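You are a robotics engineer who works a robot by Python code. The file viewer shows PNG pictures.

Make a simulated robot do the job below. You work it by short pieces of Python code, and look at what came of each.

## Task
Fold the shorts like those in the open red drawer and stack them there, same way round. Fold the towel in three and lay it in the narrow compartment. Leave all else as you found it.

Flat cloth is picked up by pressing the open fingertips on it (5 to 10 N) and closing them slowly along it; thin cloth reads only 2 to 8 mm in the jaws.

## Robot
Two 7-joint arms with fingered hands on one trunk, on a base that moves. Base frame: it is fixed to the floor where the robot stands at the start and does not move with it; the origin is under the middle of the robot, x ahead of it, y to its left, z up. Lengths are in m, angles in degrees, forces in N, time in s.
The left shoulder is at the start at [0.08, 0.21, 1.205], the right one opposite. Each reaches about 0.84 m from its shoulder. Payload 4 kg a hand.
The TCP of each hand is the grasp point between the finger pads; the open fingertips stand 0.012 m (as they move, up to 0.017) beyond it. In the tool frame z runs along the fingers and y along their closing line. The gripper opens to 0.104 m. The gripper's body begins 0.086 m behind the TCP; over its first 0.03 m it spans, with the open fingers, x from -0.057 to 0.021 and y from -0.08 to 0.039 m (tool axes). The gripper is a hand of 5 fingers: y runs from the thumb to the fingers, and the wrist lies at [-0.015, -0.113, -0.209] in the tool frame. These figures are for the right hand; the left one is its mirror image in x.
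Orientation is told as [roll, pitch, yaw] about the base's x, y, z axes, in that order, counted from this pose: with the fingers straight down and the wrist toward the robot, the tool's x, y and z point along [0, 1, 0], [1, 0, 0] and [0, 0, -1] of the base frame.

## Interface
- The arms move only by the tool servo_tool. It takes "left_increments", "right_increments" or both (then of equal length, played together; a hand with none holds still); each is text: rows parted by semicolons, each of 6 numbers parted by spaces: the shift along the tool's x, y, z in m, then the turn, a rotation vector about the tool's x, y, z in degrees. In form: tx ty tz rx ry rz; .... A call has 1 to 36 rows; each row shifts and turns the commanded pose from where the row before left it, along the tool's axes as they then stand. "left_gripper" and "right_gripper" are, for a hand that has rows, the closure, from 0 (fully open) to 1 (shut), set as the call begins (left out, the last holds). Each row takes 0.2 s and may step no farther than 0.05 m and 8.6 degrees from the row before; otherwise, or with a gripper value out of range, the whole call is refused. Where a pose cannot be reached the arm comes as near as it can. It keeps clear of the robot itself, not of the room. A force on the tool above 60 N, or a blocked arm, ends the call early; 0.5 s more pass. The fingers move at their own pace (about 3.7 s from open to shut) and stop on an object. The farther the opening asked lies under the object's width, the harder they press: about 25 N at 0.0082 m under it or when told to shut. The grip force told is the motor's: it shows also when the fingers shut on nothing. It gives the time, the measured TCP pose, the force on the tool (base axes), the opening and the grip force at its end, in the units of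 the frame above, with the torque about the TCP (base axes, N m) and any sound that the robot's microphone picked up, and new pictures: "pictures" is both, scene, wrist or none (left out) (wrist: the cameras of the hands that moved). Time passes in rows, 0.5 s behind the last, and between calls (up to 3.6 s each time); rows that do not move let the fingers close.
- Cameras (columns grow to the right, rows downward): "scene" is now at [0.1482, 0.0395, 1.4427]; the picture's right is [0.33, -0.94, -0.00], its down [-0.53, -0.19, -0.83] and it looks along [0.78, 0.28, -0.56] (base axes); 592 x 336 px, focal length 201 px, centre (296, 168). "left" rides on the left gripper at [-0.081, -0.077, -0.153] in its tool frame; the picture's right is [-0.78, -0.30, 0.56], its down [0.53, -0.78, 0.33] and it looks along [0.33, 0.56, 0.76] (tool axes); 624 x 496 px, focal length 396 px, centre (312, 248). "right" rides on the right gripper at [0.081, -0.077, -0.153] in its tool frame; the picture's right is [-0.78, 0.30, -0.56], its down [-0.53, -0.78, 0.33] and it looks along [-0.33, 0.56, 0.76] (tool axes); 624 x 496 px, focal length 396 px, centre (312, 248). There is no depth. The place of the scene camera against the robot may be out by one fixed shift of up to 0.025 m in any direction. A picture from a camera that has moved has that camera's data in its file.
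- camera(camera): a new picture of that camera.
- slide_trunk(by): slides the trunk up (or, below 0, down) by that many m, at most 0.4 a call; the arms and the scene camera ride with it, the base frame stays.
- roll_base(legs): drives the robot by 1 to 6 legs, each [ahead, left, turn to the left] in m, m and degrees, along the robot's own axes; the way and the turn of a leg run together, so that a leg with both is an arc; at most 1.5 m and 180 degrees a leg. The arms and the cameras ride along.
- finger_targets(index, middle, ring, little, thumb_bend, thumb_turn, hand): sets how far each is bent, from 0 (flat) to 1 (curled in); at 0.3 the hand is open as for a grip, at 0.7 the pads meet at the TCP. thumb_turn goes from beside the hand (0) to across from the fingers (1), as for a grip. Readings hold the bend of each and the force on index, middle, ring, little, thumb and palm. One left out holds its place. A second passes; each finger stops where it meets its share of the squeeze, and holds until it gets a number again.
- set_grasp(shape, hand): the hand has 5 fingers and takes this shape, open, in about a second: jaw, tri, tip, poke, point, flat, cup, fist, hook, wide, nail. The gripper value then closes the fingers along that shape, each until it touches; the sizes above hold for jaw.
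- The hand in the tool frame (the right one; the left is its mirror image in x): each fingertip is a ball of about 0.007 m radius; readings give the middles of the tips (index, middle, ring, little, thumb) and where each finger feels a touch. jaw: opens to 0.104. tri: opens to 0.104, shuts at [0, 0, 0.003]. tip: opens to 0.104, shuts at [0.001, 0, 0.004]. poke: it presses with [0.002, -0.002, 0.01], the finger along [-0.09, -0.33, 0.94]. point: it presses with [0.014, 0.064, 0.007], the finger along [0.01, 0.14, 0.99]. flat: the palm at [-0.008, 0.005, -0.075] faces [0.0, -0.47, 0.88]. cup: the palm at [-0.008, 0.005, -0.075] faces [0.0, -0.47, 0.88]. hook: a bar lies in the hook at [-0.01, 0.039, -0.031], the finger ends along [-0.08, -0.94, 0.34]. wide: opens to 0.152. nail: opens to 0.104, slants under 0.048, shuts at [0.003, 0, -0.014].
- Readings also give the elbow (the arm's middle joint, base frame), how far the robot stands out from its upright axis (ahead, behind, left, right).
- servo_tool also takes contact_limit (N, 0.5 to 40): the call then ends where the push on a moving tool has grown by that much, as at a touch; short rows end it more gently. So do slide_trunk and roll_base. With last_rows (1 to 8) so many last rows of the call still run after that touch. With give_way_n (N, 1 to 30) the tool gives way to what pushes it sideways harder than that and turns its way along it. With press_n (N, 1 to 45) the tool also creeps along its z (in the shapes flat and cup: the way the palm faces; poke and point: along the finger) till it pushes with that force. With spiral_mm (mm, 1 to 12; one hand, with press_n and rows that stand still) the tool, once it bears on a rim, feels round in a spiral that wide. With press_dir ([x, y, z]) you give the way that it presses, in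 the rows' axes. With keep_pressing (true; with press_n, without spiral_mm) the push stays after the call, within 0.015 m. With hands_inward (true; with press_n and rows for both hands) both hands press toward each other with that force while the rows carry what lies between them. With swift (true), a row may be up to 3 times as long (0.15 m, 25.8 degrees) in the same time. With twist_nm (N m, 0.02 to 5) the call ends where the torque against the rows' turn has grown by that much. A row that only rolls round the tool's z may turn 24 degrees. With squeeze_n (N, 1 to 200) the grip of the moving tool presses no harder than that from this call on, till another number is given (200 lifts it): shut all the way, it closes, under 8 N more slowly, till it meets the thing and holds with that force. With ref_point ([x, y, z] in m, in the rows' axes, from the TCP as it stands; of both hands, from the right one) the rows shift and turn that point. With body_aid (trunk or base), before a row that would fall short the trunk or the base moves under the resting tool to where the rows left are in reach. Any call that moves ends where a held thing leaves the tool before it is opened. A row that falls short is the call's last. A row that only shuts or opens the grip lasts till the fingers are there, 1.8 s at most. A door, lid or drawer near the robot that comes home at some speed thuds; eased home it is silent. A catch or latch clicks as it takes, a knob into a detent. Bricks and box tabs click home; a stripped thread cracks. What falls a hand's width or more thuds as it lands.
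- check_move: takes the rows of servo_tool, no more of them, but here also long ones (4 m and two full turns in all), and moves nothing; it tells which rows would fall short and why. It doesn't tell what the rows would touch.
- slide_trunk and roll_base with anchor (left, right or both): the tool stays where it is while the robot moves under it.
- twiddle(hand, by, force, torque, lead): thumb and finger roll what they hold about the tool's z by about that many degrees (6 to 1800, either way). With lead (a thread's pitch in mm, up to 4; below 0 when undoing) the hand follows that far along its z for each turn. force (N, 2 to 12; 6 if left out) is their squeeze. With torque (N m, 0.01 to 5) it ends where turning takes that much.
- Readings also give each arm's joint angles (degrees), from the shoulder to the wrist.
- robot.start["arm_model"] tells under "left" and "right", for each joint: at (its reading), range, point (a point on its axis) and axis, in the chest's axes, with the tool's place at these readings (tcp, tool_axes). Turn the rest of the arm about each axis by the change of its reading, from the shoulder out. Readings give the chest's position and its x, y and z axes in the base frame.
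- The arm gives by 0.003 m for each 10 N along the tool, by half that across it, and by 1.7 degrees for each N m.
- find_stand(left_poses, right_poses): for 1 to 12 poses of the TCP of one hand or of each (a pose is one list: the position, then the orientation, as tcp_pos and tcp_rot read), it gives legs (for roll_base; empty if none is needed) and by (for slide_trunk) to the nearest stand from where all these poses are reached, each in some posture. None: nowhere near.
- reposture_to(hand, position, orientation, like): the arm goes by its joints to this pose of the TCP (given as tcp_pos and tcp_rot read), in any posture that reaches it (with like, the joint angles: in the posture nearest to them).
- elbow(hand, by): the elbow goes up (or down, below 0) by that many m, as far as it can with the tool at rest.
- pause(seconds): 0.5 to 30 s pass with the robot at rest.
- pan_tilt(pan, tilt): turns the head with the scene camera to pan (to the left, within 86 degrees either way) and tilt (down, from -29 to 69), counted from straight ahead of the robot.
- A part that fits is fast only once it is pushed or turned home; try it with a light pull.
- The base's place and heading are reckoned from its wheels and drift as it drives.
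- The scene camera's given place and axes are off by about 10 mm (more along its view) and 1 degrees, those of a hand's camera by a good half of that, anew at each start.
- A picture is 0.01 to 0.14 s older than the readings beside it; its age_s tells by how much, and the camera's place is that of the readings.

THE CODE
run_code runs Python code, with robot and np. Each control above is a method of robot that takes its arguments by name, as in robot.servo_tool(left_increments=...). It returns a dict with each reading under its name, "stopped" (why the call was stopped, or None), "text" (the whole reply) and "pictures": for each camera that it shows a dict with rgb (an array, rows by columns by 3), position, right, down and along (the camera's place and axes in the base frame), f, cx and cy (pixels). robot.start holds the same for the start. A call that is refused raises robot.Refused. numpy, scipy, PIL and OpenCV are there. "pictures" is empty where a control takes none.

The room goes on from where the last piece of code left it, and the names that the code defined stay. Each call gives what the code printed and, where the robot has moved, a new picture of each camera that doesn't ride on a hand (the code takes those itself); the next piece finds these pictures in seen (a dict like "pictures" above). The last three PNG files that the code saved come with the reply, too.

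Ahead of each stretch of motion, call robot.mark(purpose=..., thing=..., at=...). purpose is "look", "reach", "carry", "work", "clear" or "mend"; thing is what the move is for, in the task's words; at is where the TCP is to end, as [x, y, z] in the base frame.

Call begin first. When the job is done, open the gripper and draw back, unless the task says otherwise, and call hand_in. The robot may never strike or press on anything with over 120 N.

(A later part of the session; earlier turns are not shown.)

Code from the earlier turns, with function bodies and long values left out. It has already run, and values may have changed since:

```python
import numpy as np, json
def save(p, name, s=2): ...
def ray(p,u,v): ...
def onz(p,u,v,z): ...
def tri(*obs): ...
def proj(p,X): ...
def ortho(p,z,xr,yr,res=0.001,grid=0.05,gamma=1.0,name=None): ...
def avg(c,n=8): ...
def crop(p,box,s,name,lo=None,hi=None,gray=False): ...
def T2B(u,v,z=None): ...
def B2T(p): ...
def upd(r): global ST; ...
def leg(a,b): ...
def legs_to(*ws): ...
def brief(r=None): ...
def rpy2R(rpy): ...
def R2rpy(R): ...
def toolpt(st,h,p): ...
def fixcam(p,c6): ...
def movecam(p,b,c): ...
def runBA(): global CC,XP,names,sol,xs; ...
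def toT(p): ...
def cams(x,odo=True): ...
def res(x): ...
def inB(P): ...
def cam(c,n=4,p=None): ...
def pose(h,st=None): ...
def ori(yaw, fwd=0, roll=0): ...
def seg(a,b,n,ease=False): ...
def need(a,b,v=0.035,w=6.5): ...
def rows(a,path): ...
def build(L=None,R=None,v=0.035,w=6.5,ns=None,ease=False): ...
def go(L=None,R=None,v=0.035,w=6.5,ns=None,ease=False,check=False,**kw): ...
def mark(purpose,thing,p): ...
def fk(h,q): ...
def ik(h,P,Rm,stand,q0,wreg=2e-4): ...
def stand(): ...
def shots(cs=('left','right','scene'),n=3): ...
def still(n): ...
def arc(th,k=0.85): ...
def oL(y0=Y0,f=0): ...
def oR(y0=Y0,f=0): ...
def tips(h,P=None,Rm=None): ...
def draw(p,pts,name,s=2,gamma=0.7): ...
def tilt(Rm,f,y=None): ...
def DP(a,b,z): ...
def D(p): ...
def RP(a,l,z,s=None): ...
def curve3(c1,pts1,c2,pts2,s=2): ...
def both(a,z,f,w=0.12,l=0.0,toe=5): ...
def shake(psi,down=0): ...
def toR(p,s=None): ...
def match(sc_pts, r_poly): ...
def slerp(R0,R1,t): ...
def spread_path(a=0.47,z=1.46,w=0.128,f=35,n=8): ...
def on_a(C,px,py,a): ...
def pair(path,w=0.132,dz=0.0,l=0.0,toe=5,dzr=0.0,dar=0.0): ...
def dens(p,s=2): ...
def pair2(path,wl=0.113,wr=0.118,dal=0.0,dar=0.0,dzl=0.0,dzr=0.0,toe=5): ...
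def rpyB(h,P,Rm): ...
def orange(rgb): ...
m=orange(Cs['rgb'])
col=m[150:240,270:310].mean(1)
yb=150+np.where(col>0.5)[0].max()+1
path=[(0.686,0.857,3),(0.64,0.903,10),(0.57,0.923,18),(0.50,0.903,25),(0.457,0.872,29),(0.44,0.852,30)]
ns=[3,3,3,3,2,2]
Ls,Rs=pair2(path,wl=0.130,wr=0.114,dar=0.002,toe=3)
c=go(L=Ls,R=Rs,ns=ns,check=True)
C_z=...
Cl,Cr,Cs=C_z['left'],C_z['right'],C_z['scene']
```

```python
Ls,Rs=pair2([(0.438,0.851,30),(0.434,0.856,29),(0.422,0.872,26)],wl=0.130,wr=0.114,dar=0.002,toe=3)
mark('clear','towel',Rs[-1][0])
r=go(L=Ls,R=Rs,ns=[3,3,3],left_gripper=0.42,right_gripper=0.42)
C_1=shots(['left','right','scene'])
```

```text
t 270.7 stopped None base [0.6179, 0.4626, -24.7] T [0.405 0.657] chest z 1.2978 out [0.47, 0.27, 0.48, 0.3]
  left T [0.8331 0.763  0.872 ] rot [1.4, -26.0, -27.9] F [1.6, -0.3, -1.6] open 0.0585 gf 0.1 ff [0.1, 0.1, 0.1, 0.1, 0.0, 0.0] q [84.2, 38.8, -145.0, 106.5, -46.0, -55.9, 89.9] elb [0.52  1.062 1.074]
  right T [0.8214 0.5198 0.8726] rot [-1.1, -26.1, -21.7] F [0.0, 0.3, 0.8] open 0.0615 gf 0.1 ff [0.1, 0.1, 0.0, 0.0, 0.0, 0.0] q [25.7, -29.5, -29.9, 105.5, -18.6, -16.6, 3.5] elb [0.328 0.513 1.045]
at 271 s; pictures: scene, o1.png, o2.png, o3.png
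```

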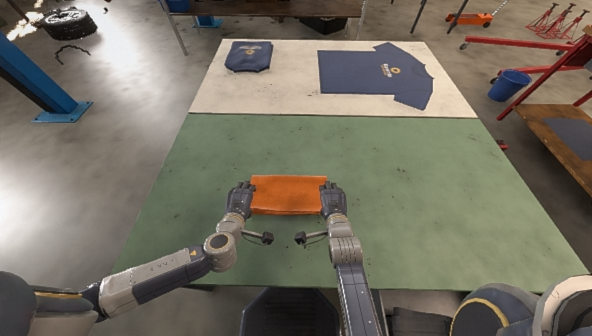

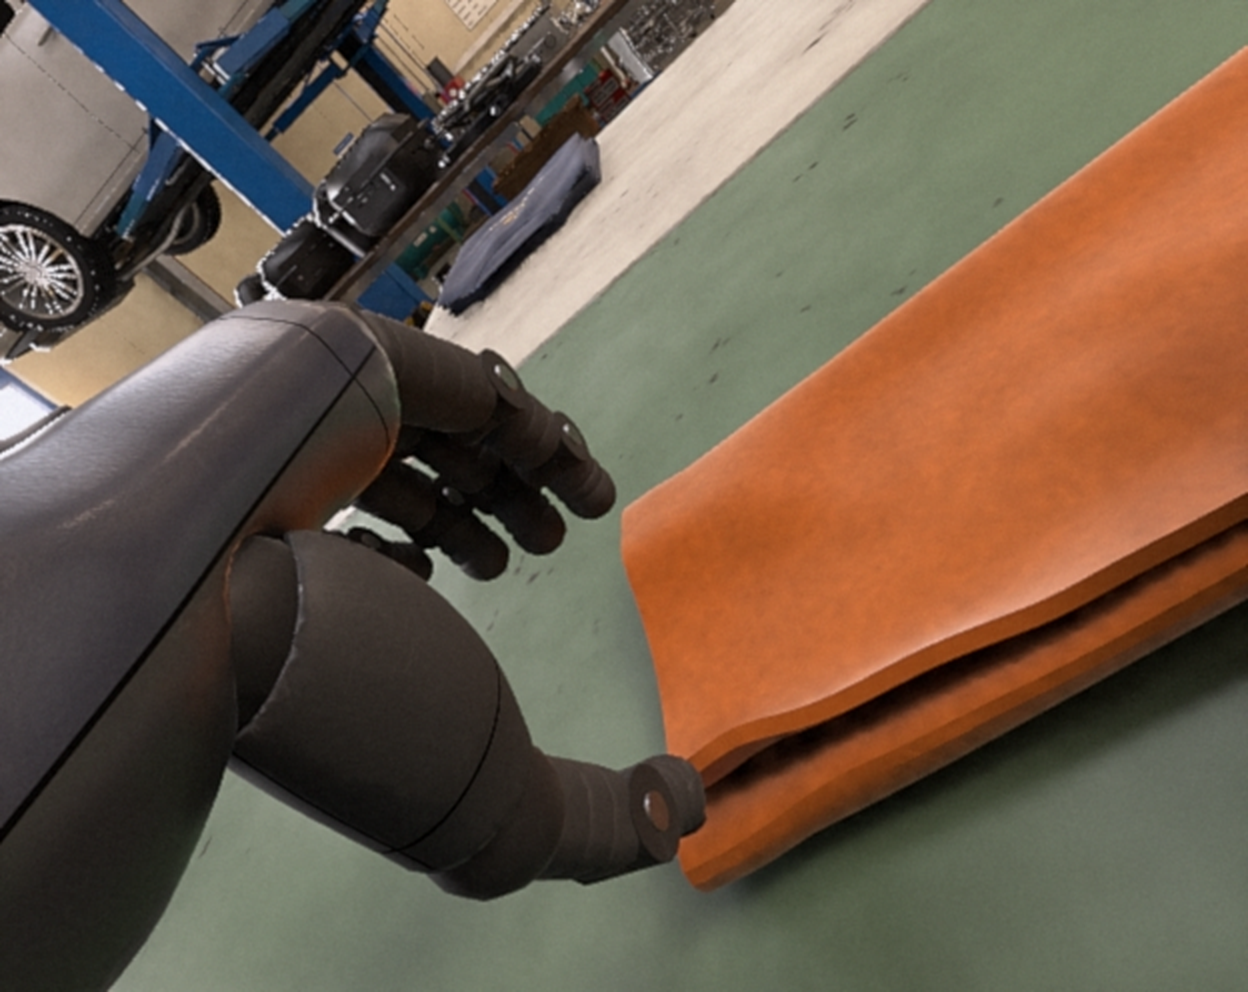

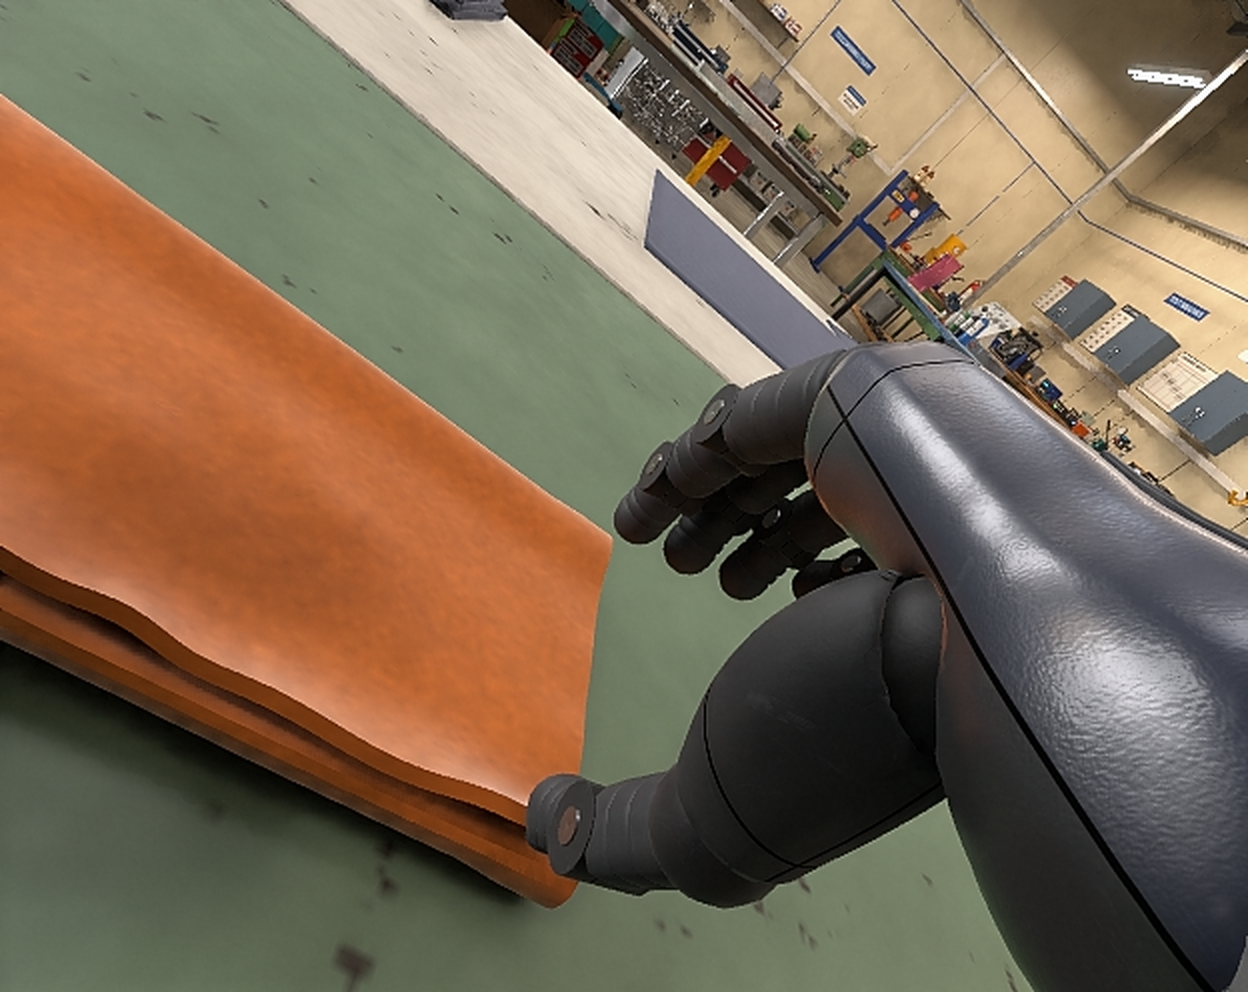

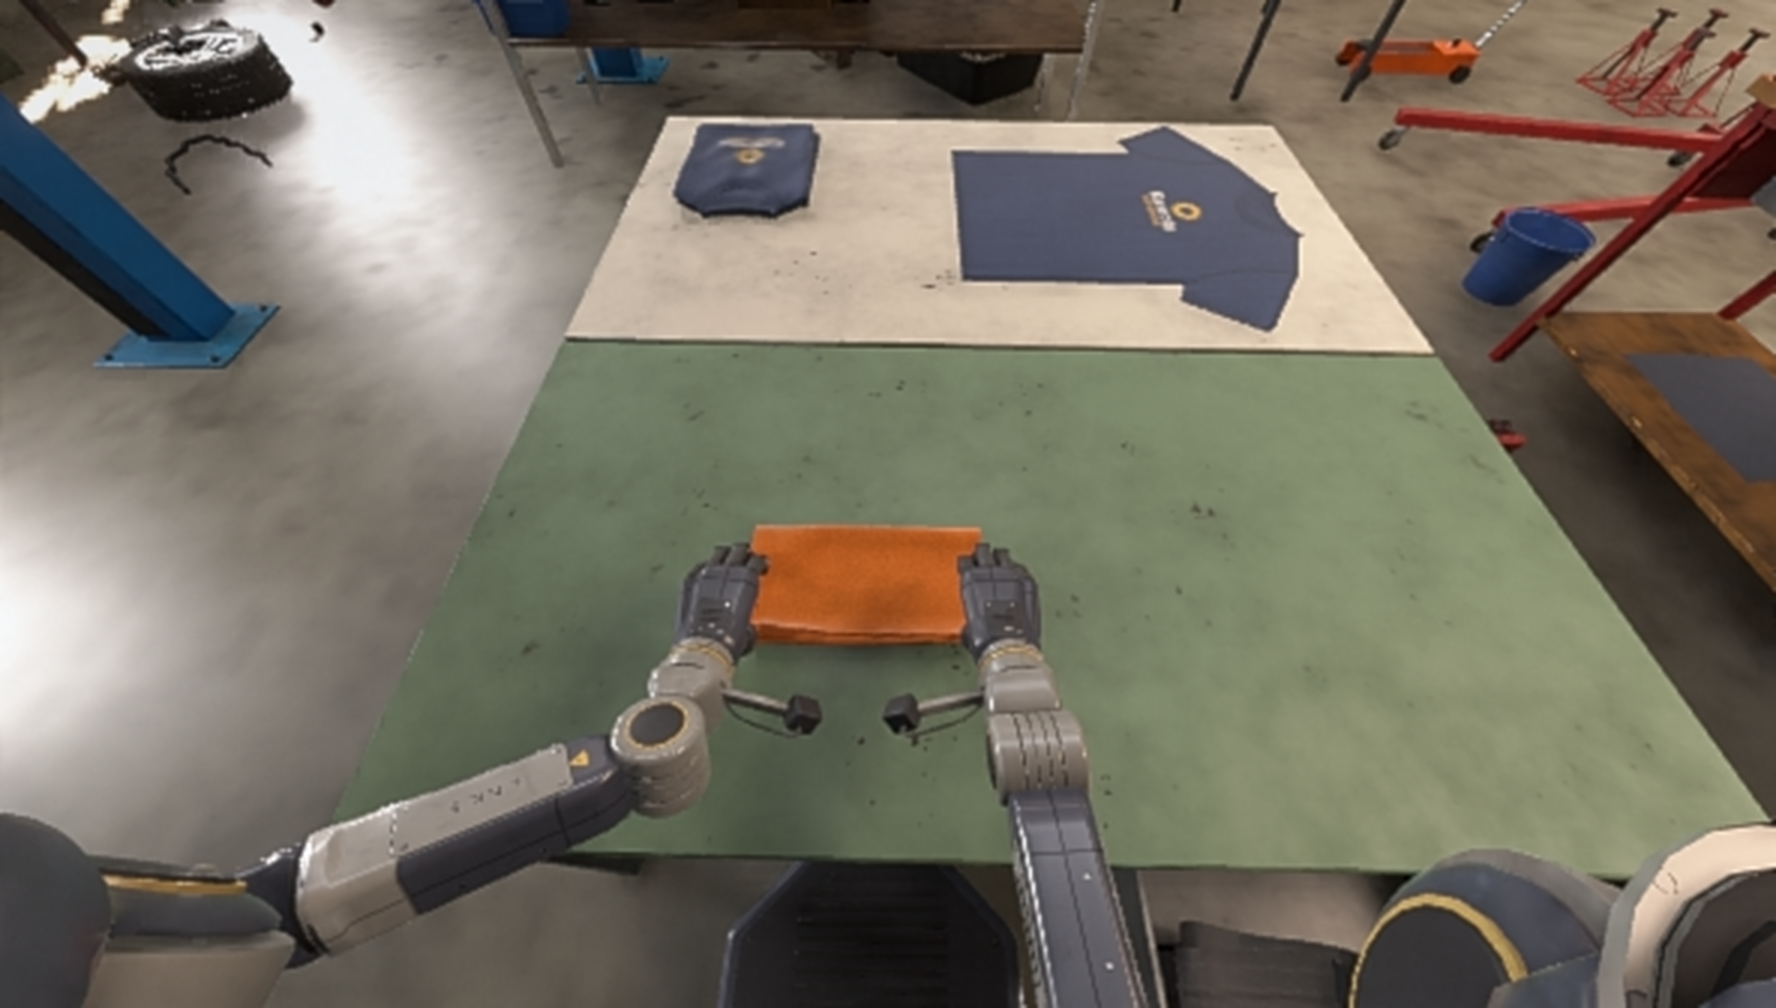

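```python
hd=stand()[2]
def pk(path,w=0.09,l=0.0055,y0=None):
    y0=stand()[2] if y0 is None else y0
    return [(RP(a,l+w,z),oL(y0,f)) for a,z,f in path],[(RP(a,l-w,z),oR(y0,f)) for a,z,f in path]
Ls,Rs=pk([(0.417,0.865,13),(0.417,0.826,13)])
for h,X in (('left',Ls),('right',Rs)):
    P,Rm=X[-1]; print(h,[np.round(toR(t),3) for t in tips(h,P,Rm)])
    sx=-1 if h=='left' else 1
    print(' cam',toR(P+Rm@np.array([sx*0.081,-0.077,-0.153])),' wrist',toR(P+Rm@np.array([-sx*0.015,-0.113,-0.209])))
c=go(L=Ls,R=Rs,ns=[4,3],check=True)
# placing path as it would be with the chest 0.10 lower
Ls2,Rs2=pk([(0.60,1.08,15),(0.745,1.04,15),(0.745,0.87,12),(0.69,0.85,3),(0.63,0.80,-8)],l=0)
c=go(L=Ls2,R=Rs2,ns=[1]*5,check=True)
Cl,Cr=C_1['left'],C_1['right']
print([toR(onz(Cl,x/2,y/2,0.805)) for x,y in [(705,890),(950,760),(1247,595)]],[toR(onz(Cr,x/2,y/2,0.805)) for x,y in [(555,908),(300,790),(0,640)]])
print([toR(onz(Cl,x/2,y/2,0.825)) for x,y in [(720,755),(950,645),(1247,500)]],[toR(onz(Cr,x/2,y/2,0.825)) for x,y in [(520,810),(300,712),(0,555)]])
```

```text
left [array([0.453, 0.083, 0.831]), array([0.455, 0.1  , 0.83 ]), array([0.459, 0.117, 0.833]), array([0.461, 0.132, 0.842]), array([0.379, 0.102, 0.815])]
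 cam [0.296 0.051 0.965]  wrist [0.269 0.159 1.002]
right [array([ 0.451, -0.072,  0.831]), array([ 0.457, -0.087,  0.83 ]), array([ 0.459, -0.106,  0.832]), array([ 0.461, -0.121,  0.842]), array([ 0.381, -0.09 ,  0.814])]
 cam [ 0.296 -0.04   0.965]  wrist [ 0.269 -0.148  1.002]
every row is in reach
left fingertips at the last pose, as now bent (base frame): [[1.064, 0.349, 0.831], [1.074, 0.363, 0.829], [1.084, 0.377, 0.832], [1.093, 0.39, 0.842], [1.006, 0.396, 0.816]]
right fingertips at the last pose, as now bent (base frame): [[0.999, 0.208, 0.83], [0.996, 0.192, 0.829], [0.991, 0.175, 0.831], [0.987, 0.159, 0.842], [0.927, 0.221, 0.814]]
every row is in reach
left fingertips at the last pose, as now bent (base frame): [[1.254, 0.255, 0.791], [1.264, 0.269, 0.789], [1.275, 0.283, 0.791], [1.287, 0.294, 0.802], [1.196, 0.303, 0.803]]
right fingertips at the last pose, as now bent (base frame): [[1.189, 0.114, 0.791], [1.186, 0.097, 0.789], [1.182, 0.08, 0.791], [1.181, 0.064, 0.801], [1.116, 0.127, 0.802]]
[array([0.398, 0.157, 0.805]), array([0.397, 0.087, 0.805]), array([0.397, 0.02 , 0.805])] [array([ 0.404, -0.148,  0.805]), array([ 0.401, -0.074,  0.805]), array([ 0.4  , -0.005,  0.805])]
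[array([0.414, 0.133, 0.825]), array([0.407, 0.072, 0.825]), array([0.4  , 0.011, 0.825])] [array([ 0.409, -0.121,  0.825]), array([ 0.403, -0.062,  0.825]), array([0.402, 0.002, 0.825])]
at 271 s; pictures: scene
```

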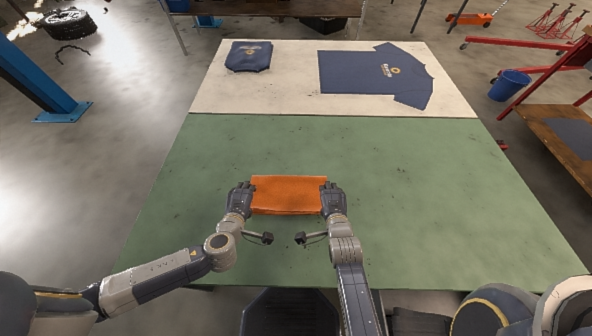

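```python
Ls,Rs=pk([(0.416,0.868,16),(0.417,0.85,13),(0.417,0.826,13)],w=0.088)
Rs=[(P+(RP(0.004,0,0)-RP(0,0,0)),Rm) for P,Rm in Rs]
ns=[4,2,2]
c=go(L=Ls,R=Rs,ns=ns,check=True)
if 'every row is in reach' in c['text']:
    mark('reach','towel',RP(0.421,-0.0825,0.818))
    r=go(L=Ls,R=Rs,ns=ns,left_gripper=0.48,right_gripper=0.48)
    r=upd(robot.servo_tool(left_increments=still(7),right_increments=still(7),press_n=8)); brief()
    C_2=shots(['left','right','scene'])
```

```text
every row is in reach
left fingertips at the last pose, as now bent (base frame): [[1.063, 0.347, 0.831], [1.073, 0.361, 0.829], [1.083, 0.375, 0.832], [1.092, 0.388, 0.842], [1.005, 0.395, 0.815]]
right fingertips at the last pose, as now bent (base frame): [[1.003, 0.208, 0.83], [1.0, 0.192, 0.829], [0.996, 0.175, 0.831], [0.991, 0.16, 0.842], [0.931, 0.221, 0.814]]
t 272.8 stopped None base [0.6179, 0.4626, -24.7] T [0.405 0.657] chest z 1.2978 out [0.48, 0.27, 0.48, 0.29]
  left T [0.8271 0.7271 0.8261] rot [-5.6, -12.9, -34.9] F [-0.7, -1.1, -0.2] open 0.053 gf 0.0 ff [0.1, 0.1, 0.0, 0.0, 0.0, 0.0] q [73.8, 40.3, -134.6, 100.6, -21.4, -43.1, 79.3] elb [0.554 1.06  1.078]
  right T [0.8215 0.5509 0.8256] rot [5.6, -13.1, -14.8] F [-0.5, 0.3, 1.8] open 0.0537 gf 0.0 ff [0.0, 0.0, 0.0, 0.0, 0.0, 0.0] q [12.2, -17.3, -22.5, 99.3, 1.7, -33.3, -3.5] elb [0.369 0.465 1.017]
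t 274.5 stopped None base [0.6179, 0.4626, -24.7] T [0.405 0.657] chest z 1.2979 out [0.48, 0.27, 0.48, 0.29]
  left T [0.8282 0.7252 0.82  ] rot [-5.7, -12.7, -35.0] F [-0.4, 1.9, 7.3] open 0.0534 gf 0.0 ff [0.1, 0.0, 0.0, 0.0, 7.9, 0.0] q [72.9, 39.5, -133.9, 98.9, -21.2, -42.3, 79.1] elb [0.557 1.056 1.075]
  right T [0.8226 0.5517 0.8202] rot [5.7, -13.0, -14.8] F [-1.0, 1.0, 9.1] open 0.0544 gf 0.1 ff [0.0, 0.0, 0.1, 0.0, 6.8, 0.0] q [12.3, -16.6, -22.6, 97.8, 1.7, -32.5, -3.2] elb [0.373 0.464 1.016]
at 274 s; pictures: scene, o1.png, o2.png, o3.png
```

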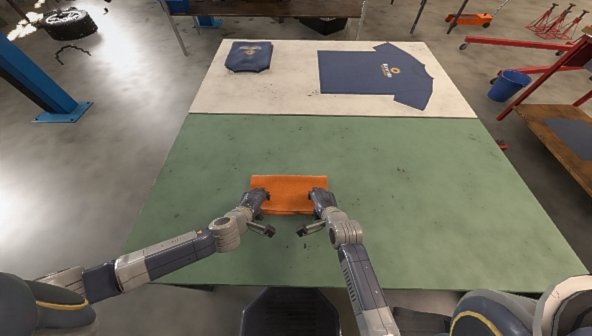

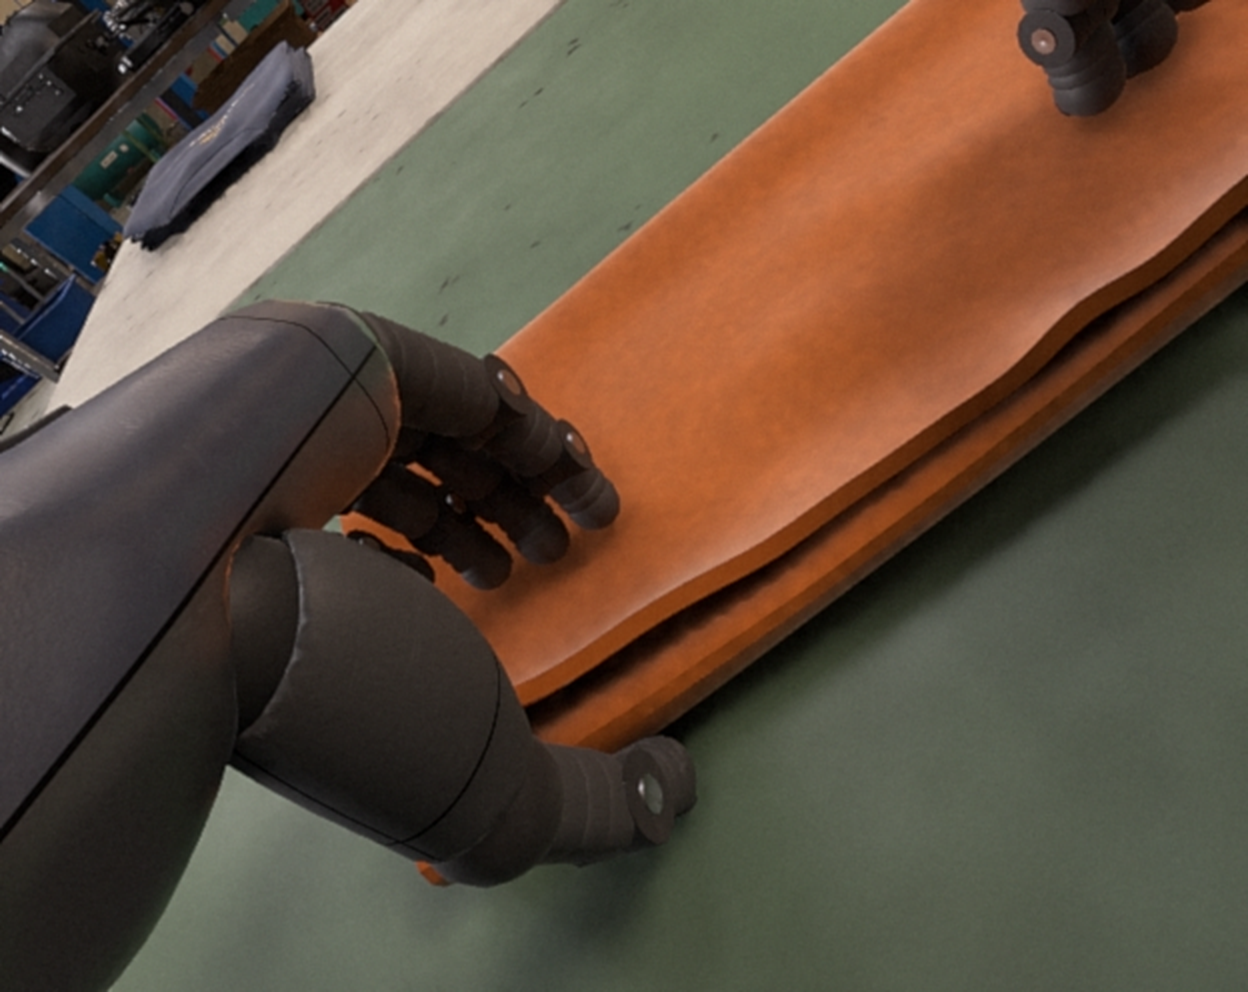

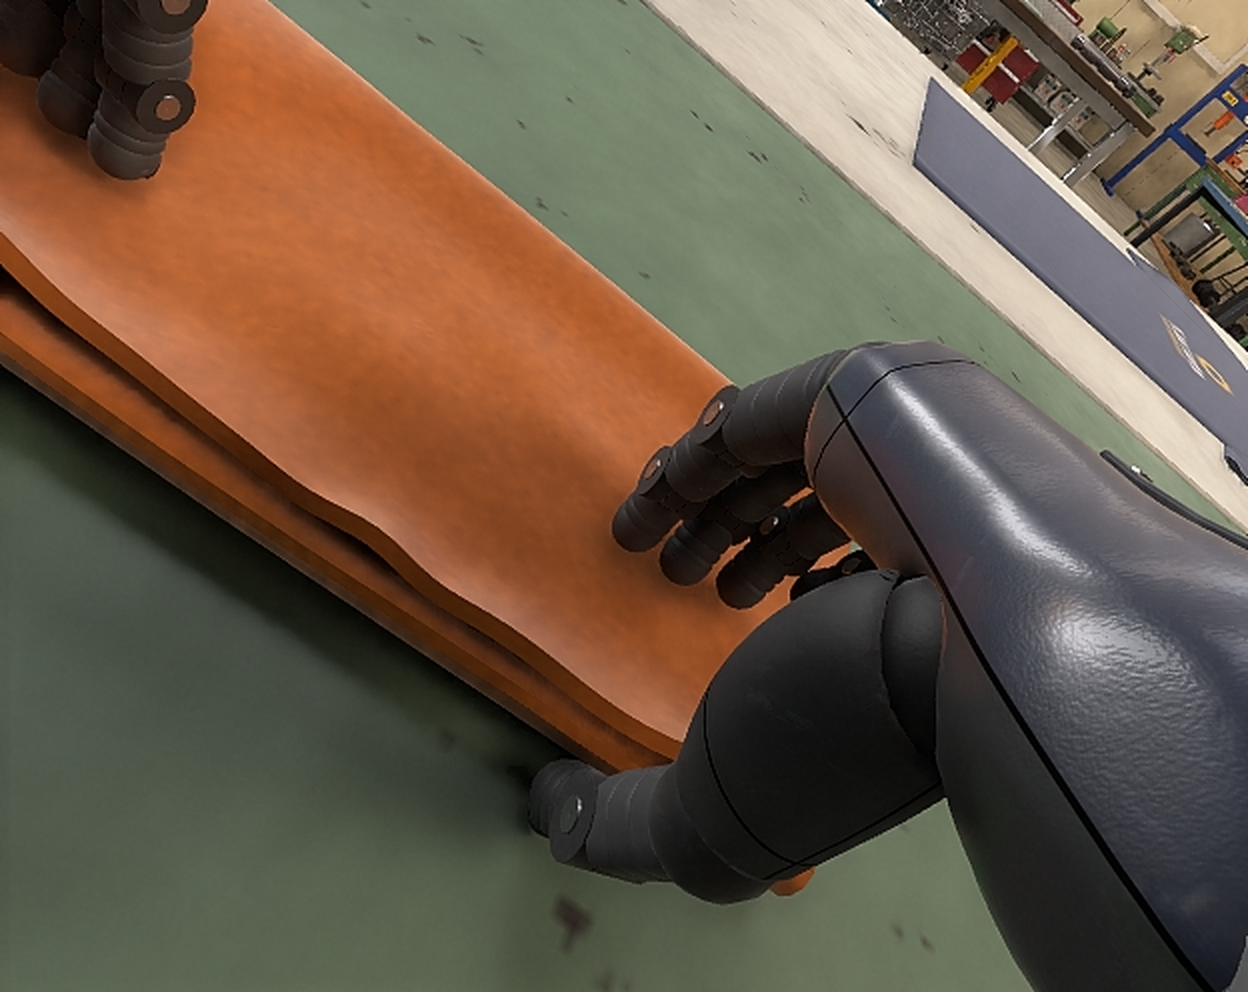

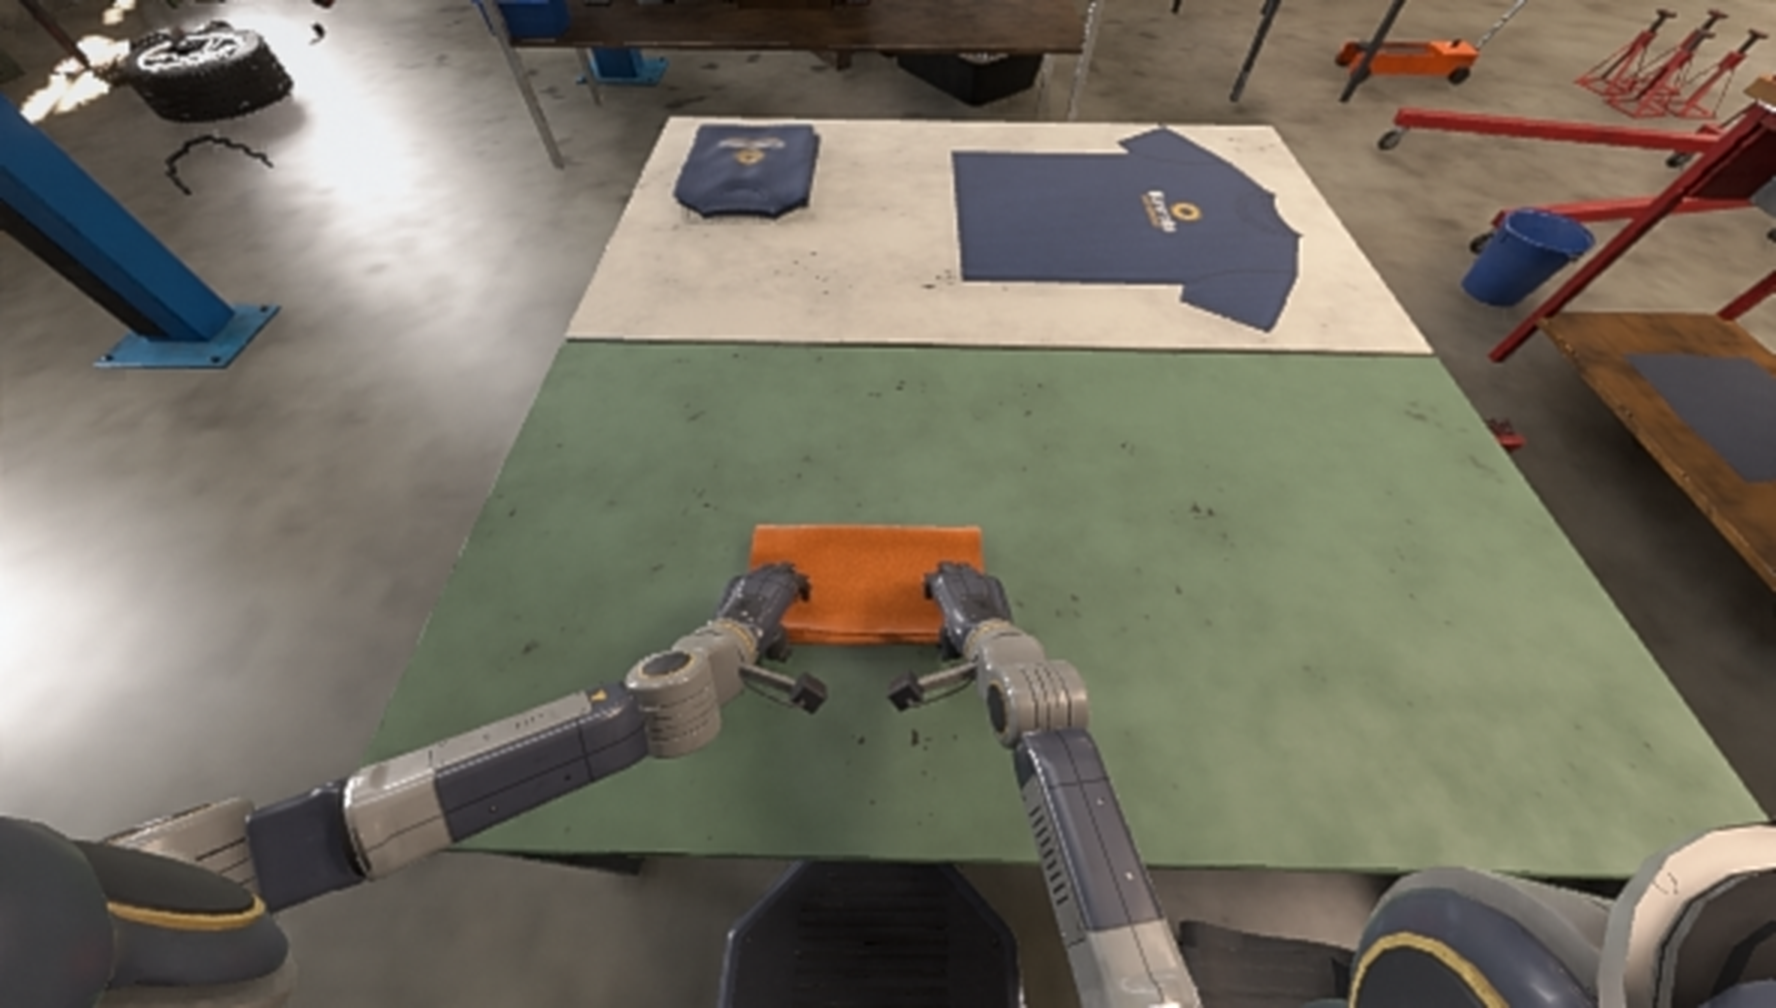

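```python
hd=stand()[2]
PL_,_=pose('left'); PR_,_=pose('right')
dz=np.array([0,0,-0.003])
mark('reach','towel',PR_+dz)
r=go(L=[(PL_+dz,oL(hd,6.5)),(PL_+dz,oL(hd,6.5))],R=[(PR_+dz,oR(hd,6.5)),(PR_+dz,oR(hd,6.5))],ns=[3,2],press_n=8)
c1=cam('left',1); crop(c1,(180,180,460,460),3,'o3.png')
r=upd(robot.servo_tool(left_increments=still(9),right_increments=still(9),press_n=8,left_gripper=1,right_gripper=1)); brief()
C_3=shots(['left','right'])
```

```text
t 276.0 stopped None base [0.6179, 0.4626, -24.7] T [0.405 0.657] chest z 1.2979 out [0.49, 0.27, 0.48, 0.29]
  left T [0.8292 0.725  0.8168] rot [-6.1, -6.9, -34.4] F [-1.7, 1.5, 6.9] open 0.0551 gf 0.0 ff [0.0, 0.1, 0.0, 0.0, 1.9, 0.0] q [66.7, 41.5, -128.6, 98.6, -8.9, -45.4, 74.3] elb [0.578 1.055 1.082]
  right T [0.8243 0.5517 0.8167] rot [6.1, -7.1, -14.8] F [-0.7, 0.1, 6.0] open 0.0541 gf 0.1 ff [0.0, 0.1, 0.0, 0.0, 0.6, 0.0] q [12.8, -12.4, -24.4, 97.3, 0.9, -41.8, 0.2] elb [0.393 0.458 1.009]
t 280.3 stopped None base [0.6179, 0.4626, -24.7] T [0.405 0.657] chest z 1.2978 out [0.48, 0.27, 0.48, 0.29]
  left T [0.8297 0.7229 0.8191] rot [-6.4, -7.1, -34.5] F [-0.8, -3.5, 8.7] open 0.0 gf 25.5 ff [0.0, 0.1, 0.0, 0.0, 0.1, 0.0] q [66.6, 41.5, -128.4, 98.8, -8.8, -45.4, 74.2] elb [0.58  1.055 1.081]
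  right T [0.8252 0.554  0.8189] rot [6.3, -7.4, -14.4] F [3.4, 5.1, 9.6] open 0.0112 gf 25.3 ff [0.1, 0.0, 0.1, 0.0, 0.0, 0.0] q [12.7, -12.3, -24.4, 97.5, 1.4, -41.8, -0.3] elb [0.393 0.458 1.009]
at 280 s; pictures: scene, o3.png, o1.png, o2.png
```

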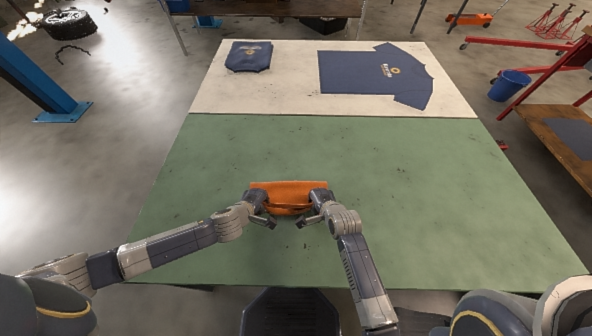

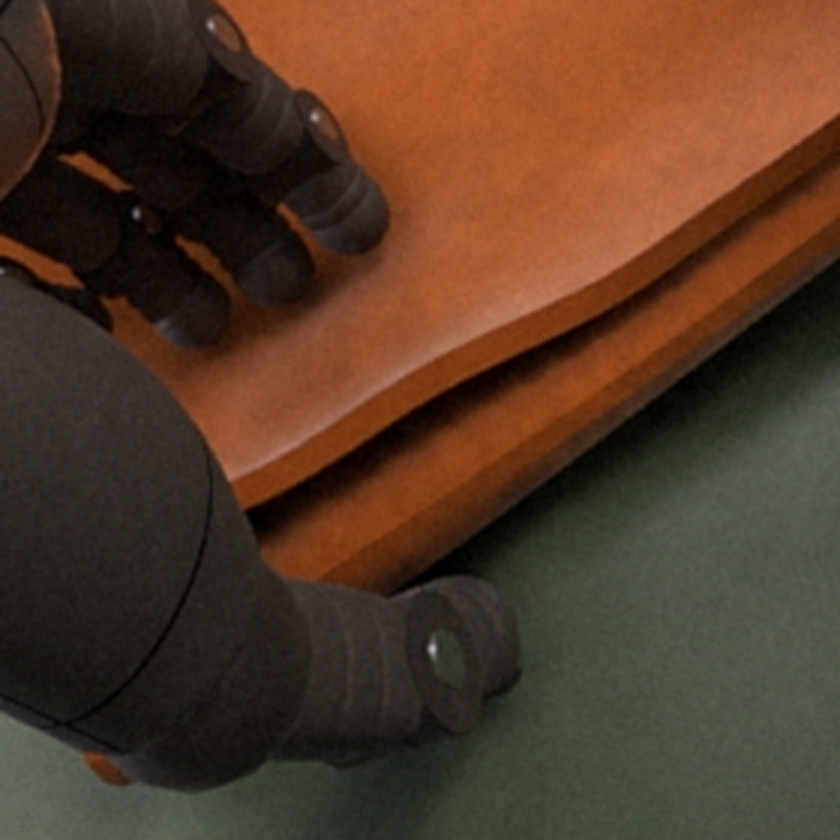

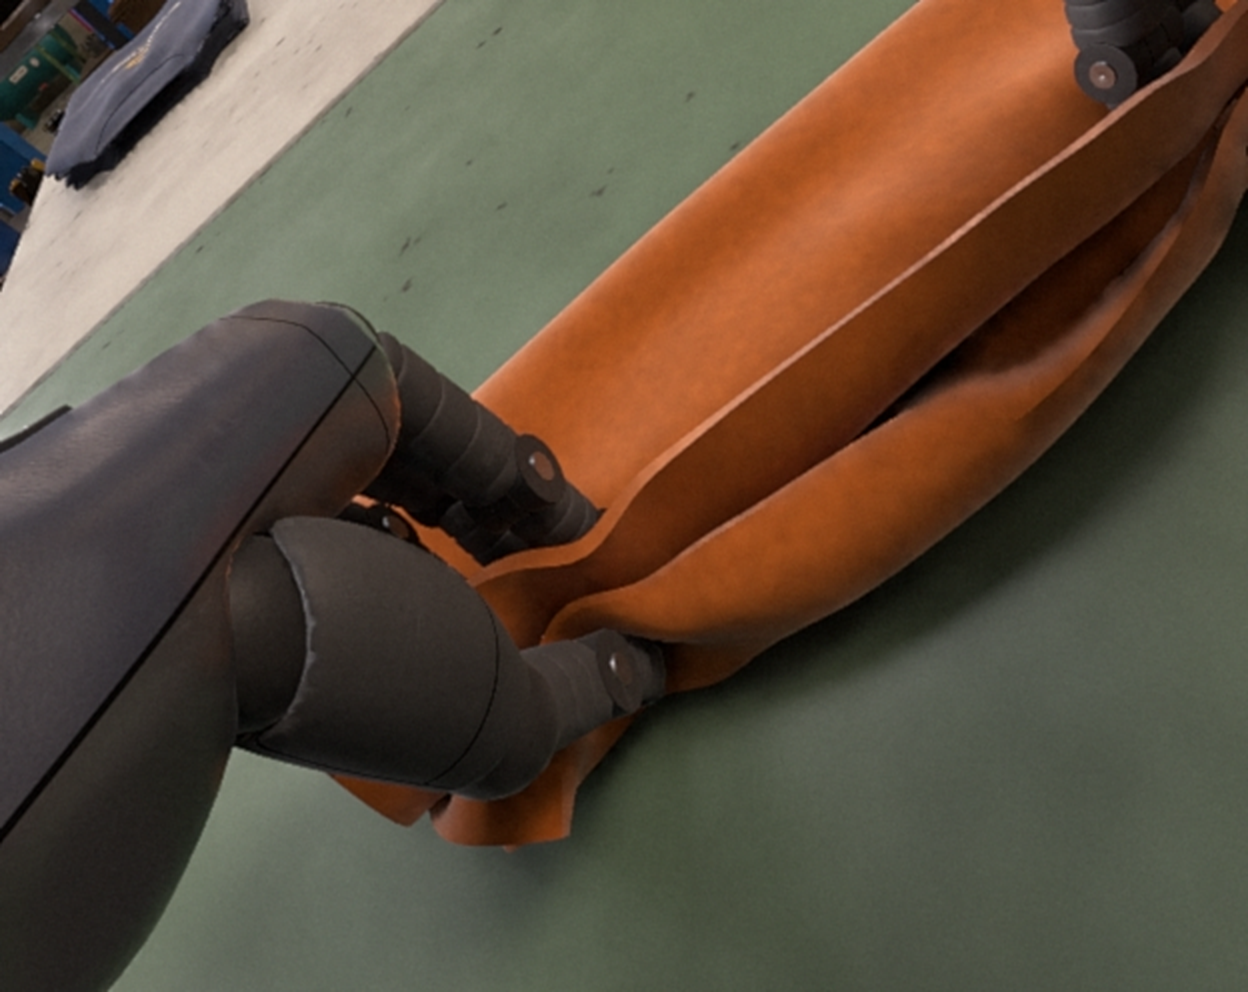

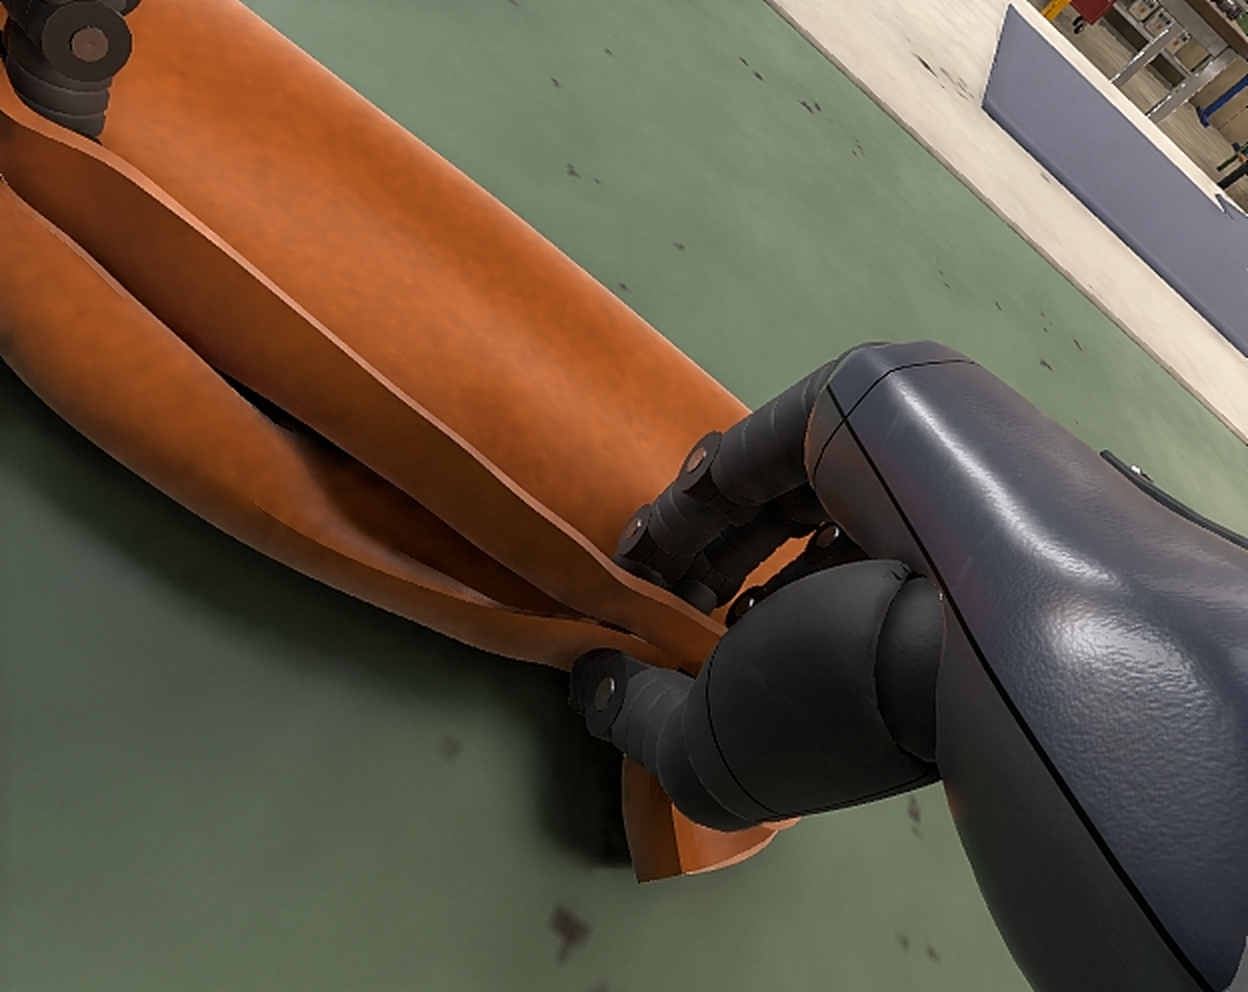

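```python
Ls,Rs=pk([(0.425,0.855,8),(0.46,0.92,12),(0.53,1.0,15)],w=0.088)
ns=[3,4,5]
c=go(L=Ls,R=Rs,ns=ns,check=True)
if 'every row is in reach' in c['text']:
    mark('carry','towel',Rs[-1][0])
    r=go(L=Ls,R=Rs,ns=ns)
    C_4=shots(['left','right','scene'])
```

```text
every row is in reach
left fingertips at the last pose, as now bent (base frame): [[1.142, 0.317, 0.991], [1.153, 0.331, 0.991], [1.157, 0.348, 0.992], [1.165, 0.362, 1.002], [1.131, 0.331, 0.988]]
right fingertips at the last pose, as now bent (base frame): [[1.08, 0.165, 0.993], [1.076, 0.15, 0.992], [1.065, 0.137, 0.993], [1.061, 0.12, 1.003], [1.057, 0.169, 0.989]]
t 283.2 stopped None base [0.6179, 0.4626, -24.7] T [0.405 0.657] chest z 1.2978 out [0.58, 0.27, 0.49, 0.28]
  left T [0.9395 0.7189 0.9933] rot [-5.9, -14.5, -34.7] F [-1.3, -5.2, -1.2] open 0.0 gf 25.1 ff [0.0, 0.1, 0.0, 0.0, 0.0, 0.0] q [49.9, 60.2, -99.2, 107.1, 17.8, -55.9, 63.7] elb [0.666 1.066 1.151]
  right T [0.9311 0.5459 0.9927] rot [5.7, -14.1, -14.6] F [1.2, 3.3, 1.0] open 0.0065 gf 24.5 ff [0.0, 0.1, 0.0, 0.1, 0.1, 0.1] q [10.1, 15.0, -26.3, 105.9, 4.9, -67.7, 9.9] elb [0.531 0.42  1.003]
at 283 s; pictures: scene, o1.png, o2.png, o3.png
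```

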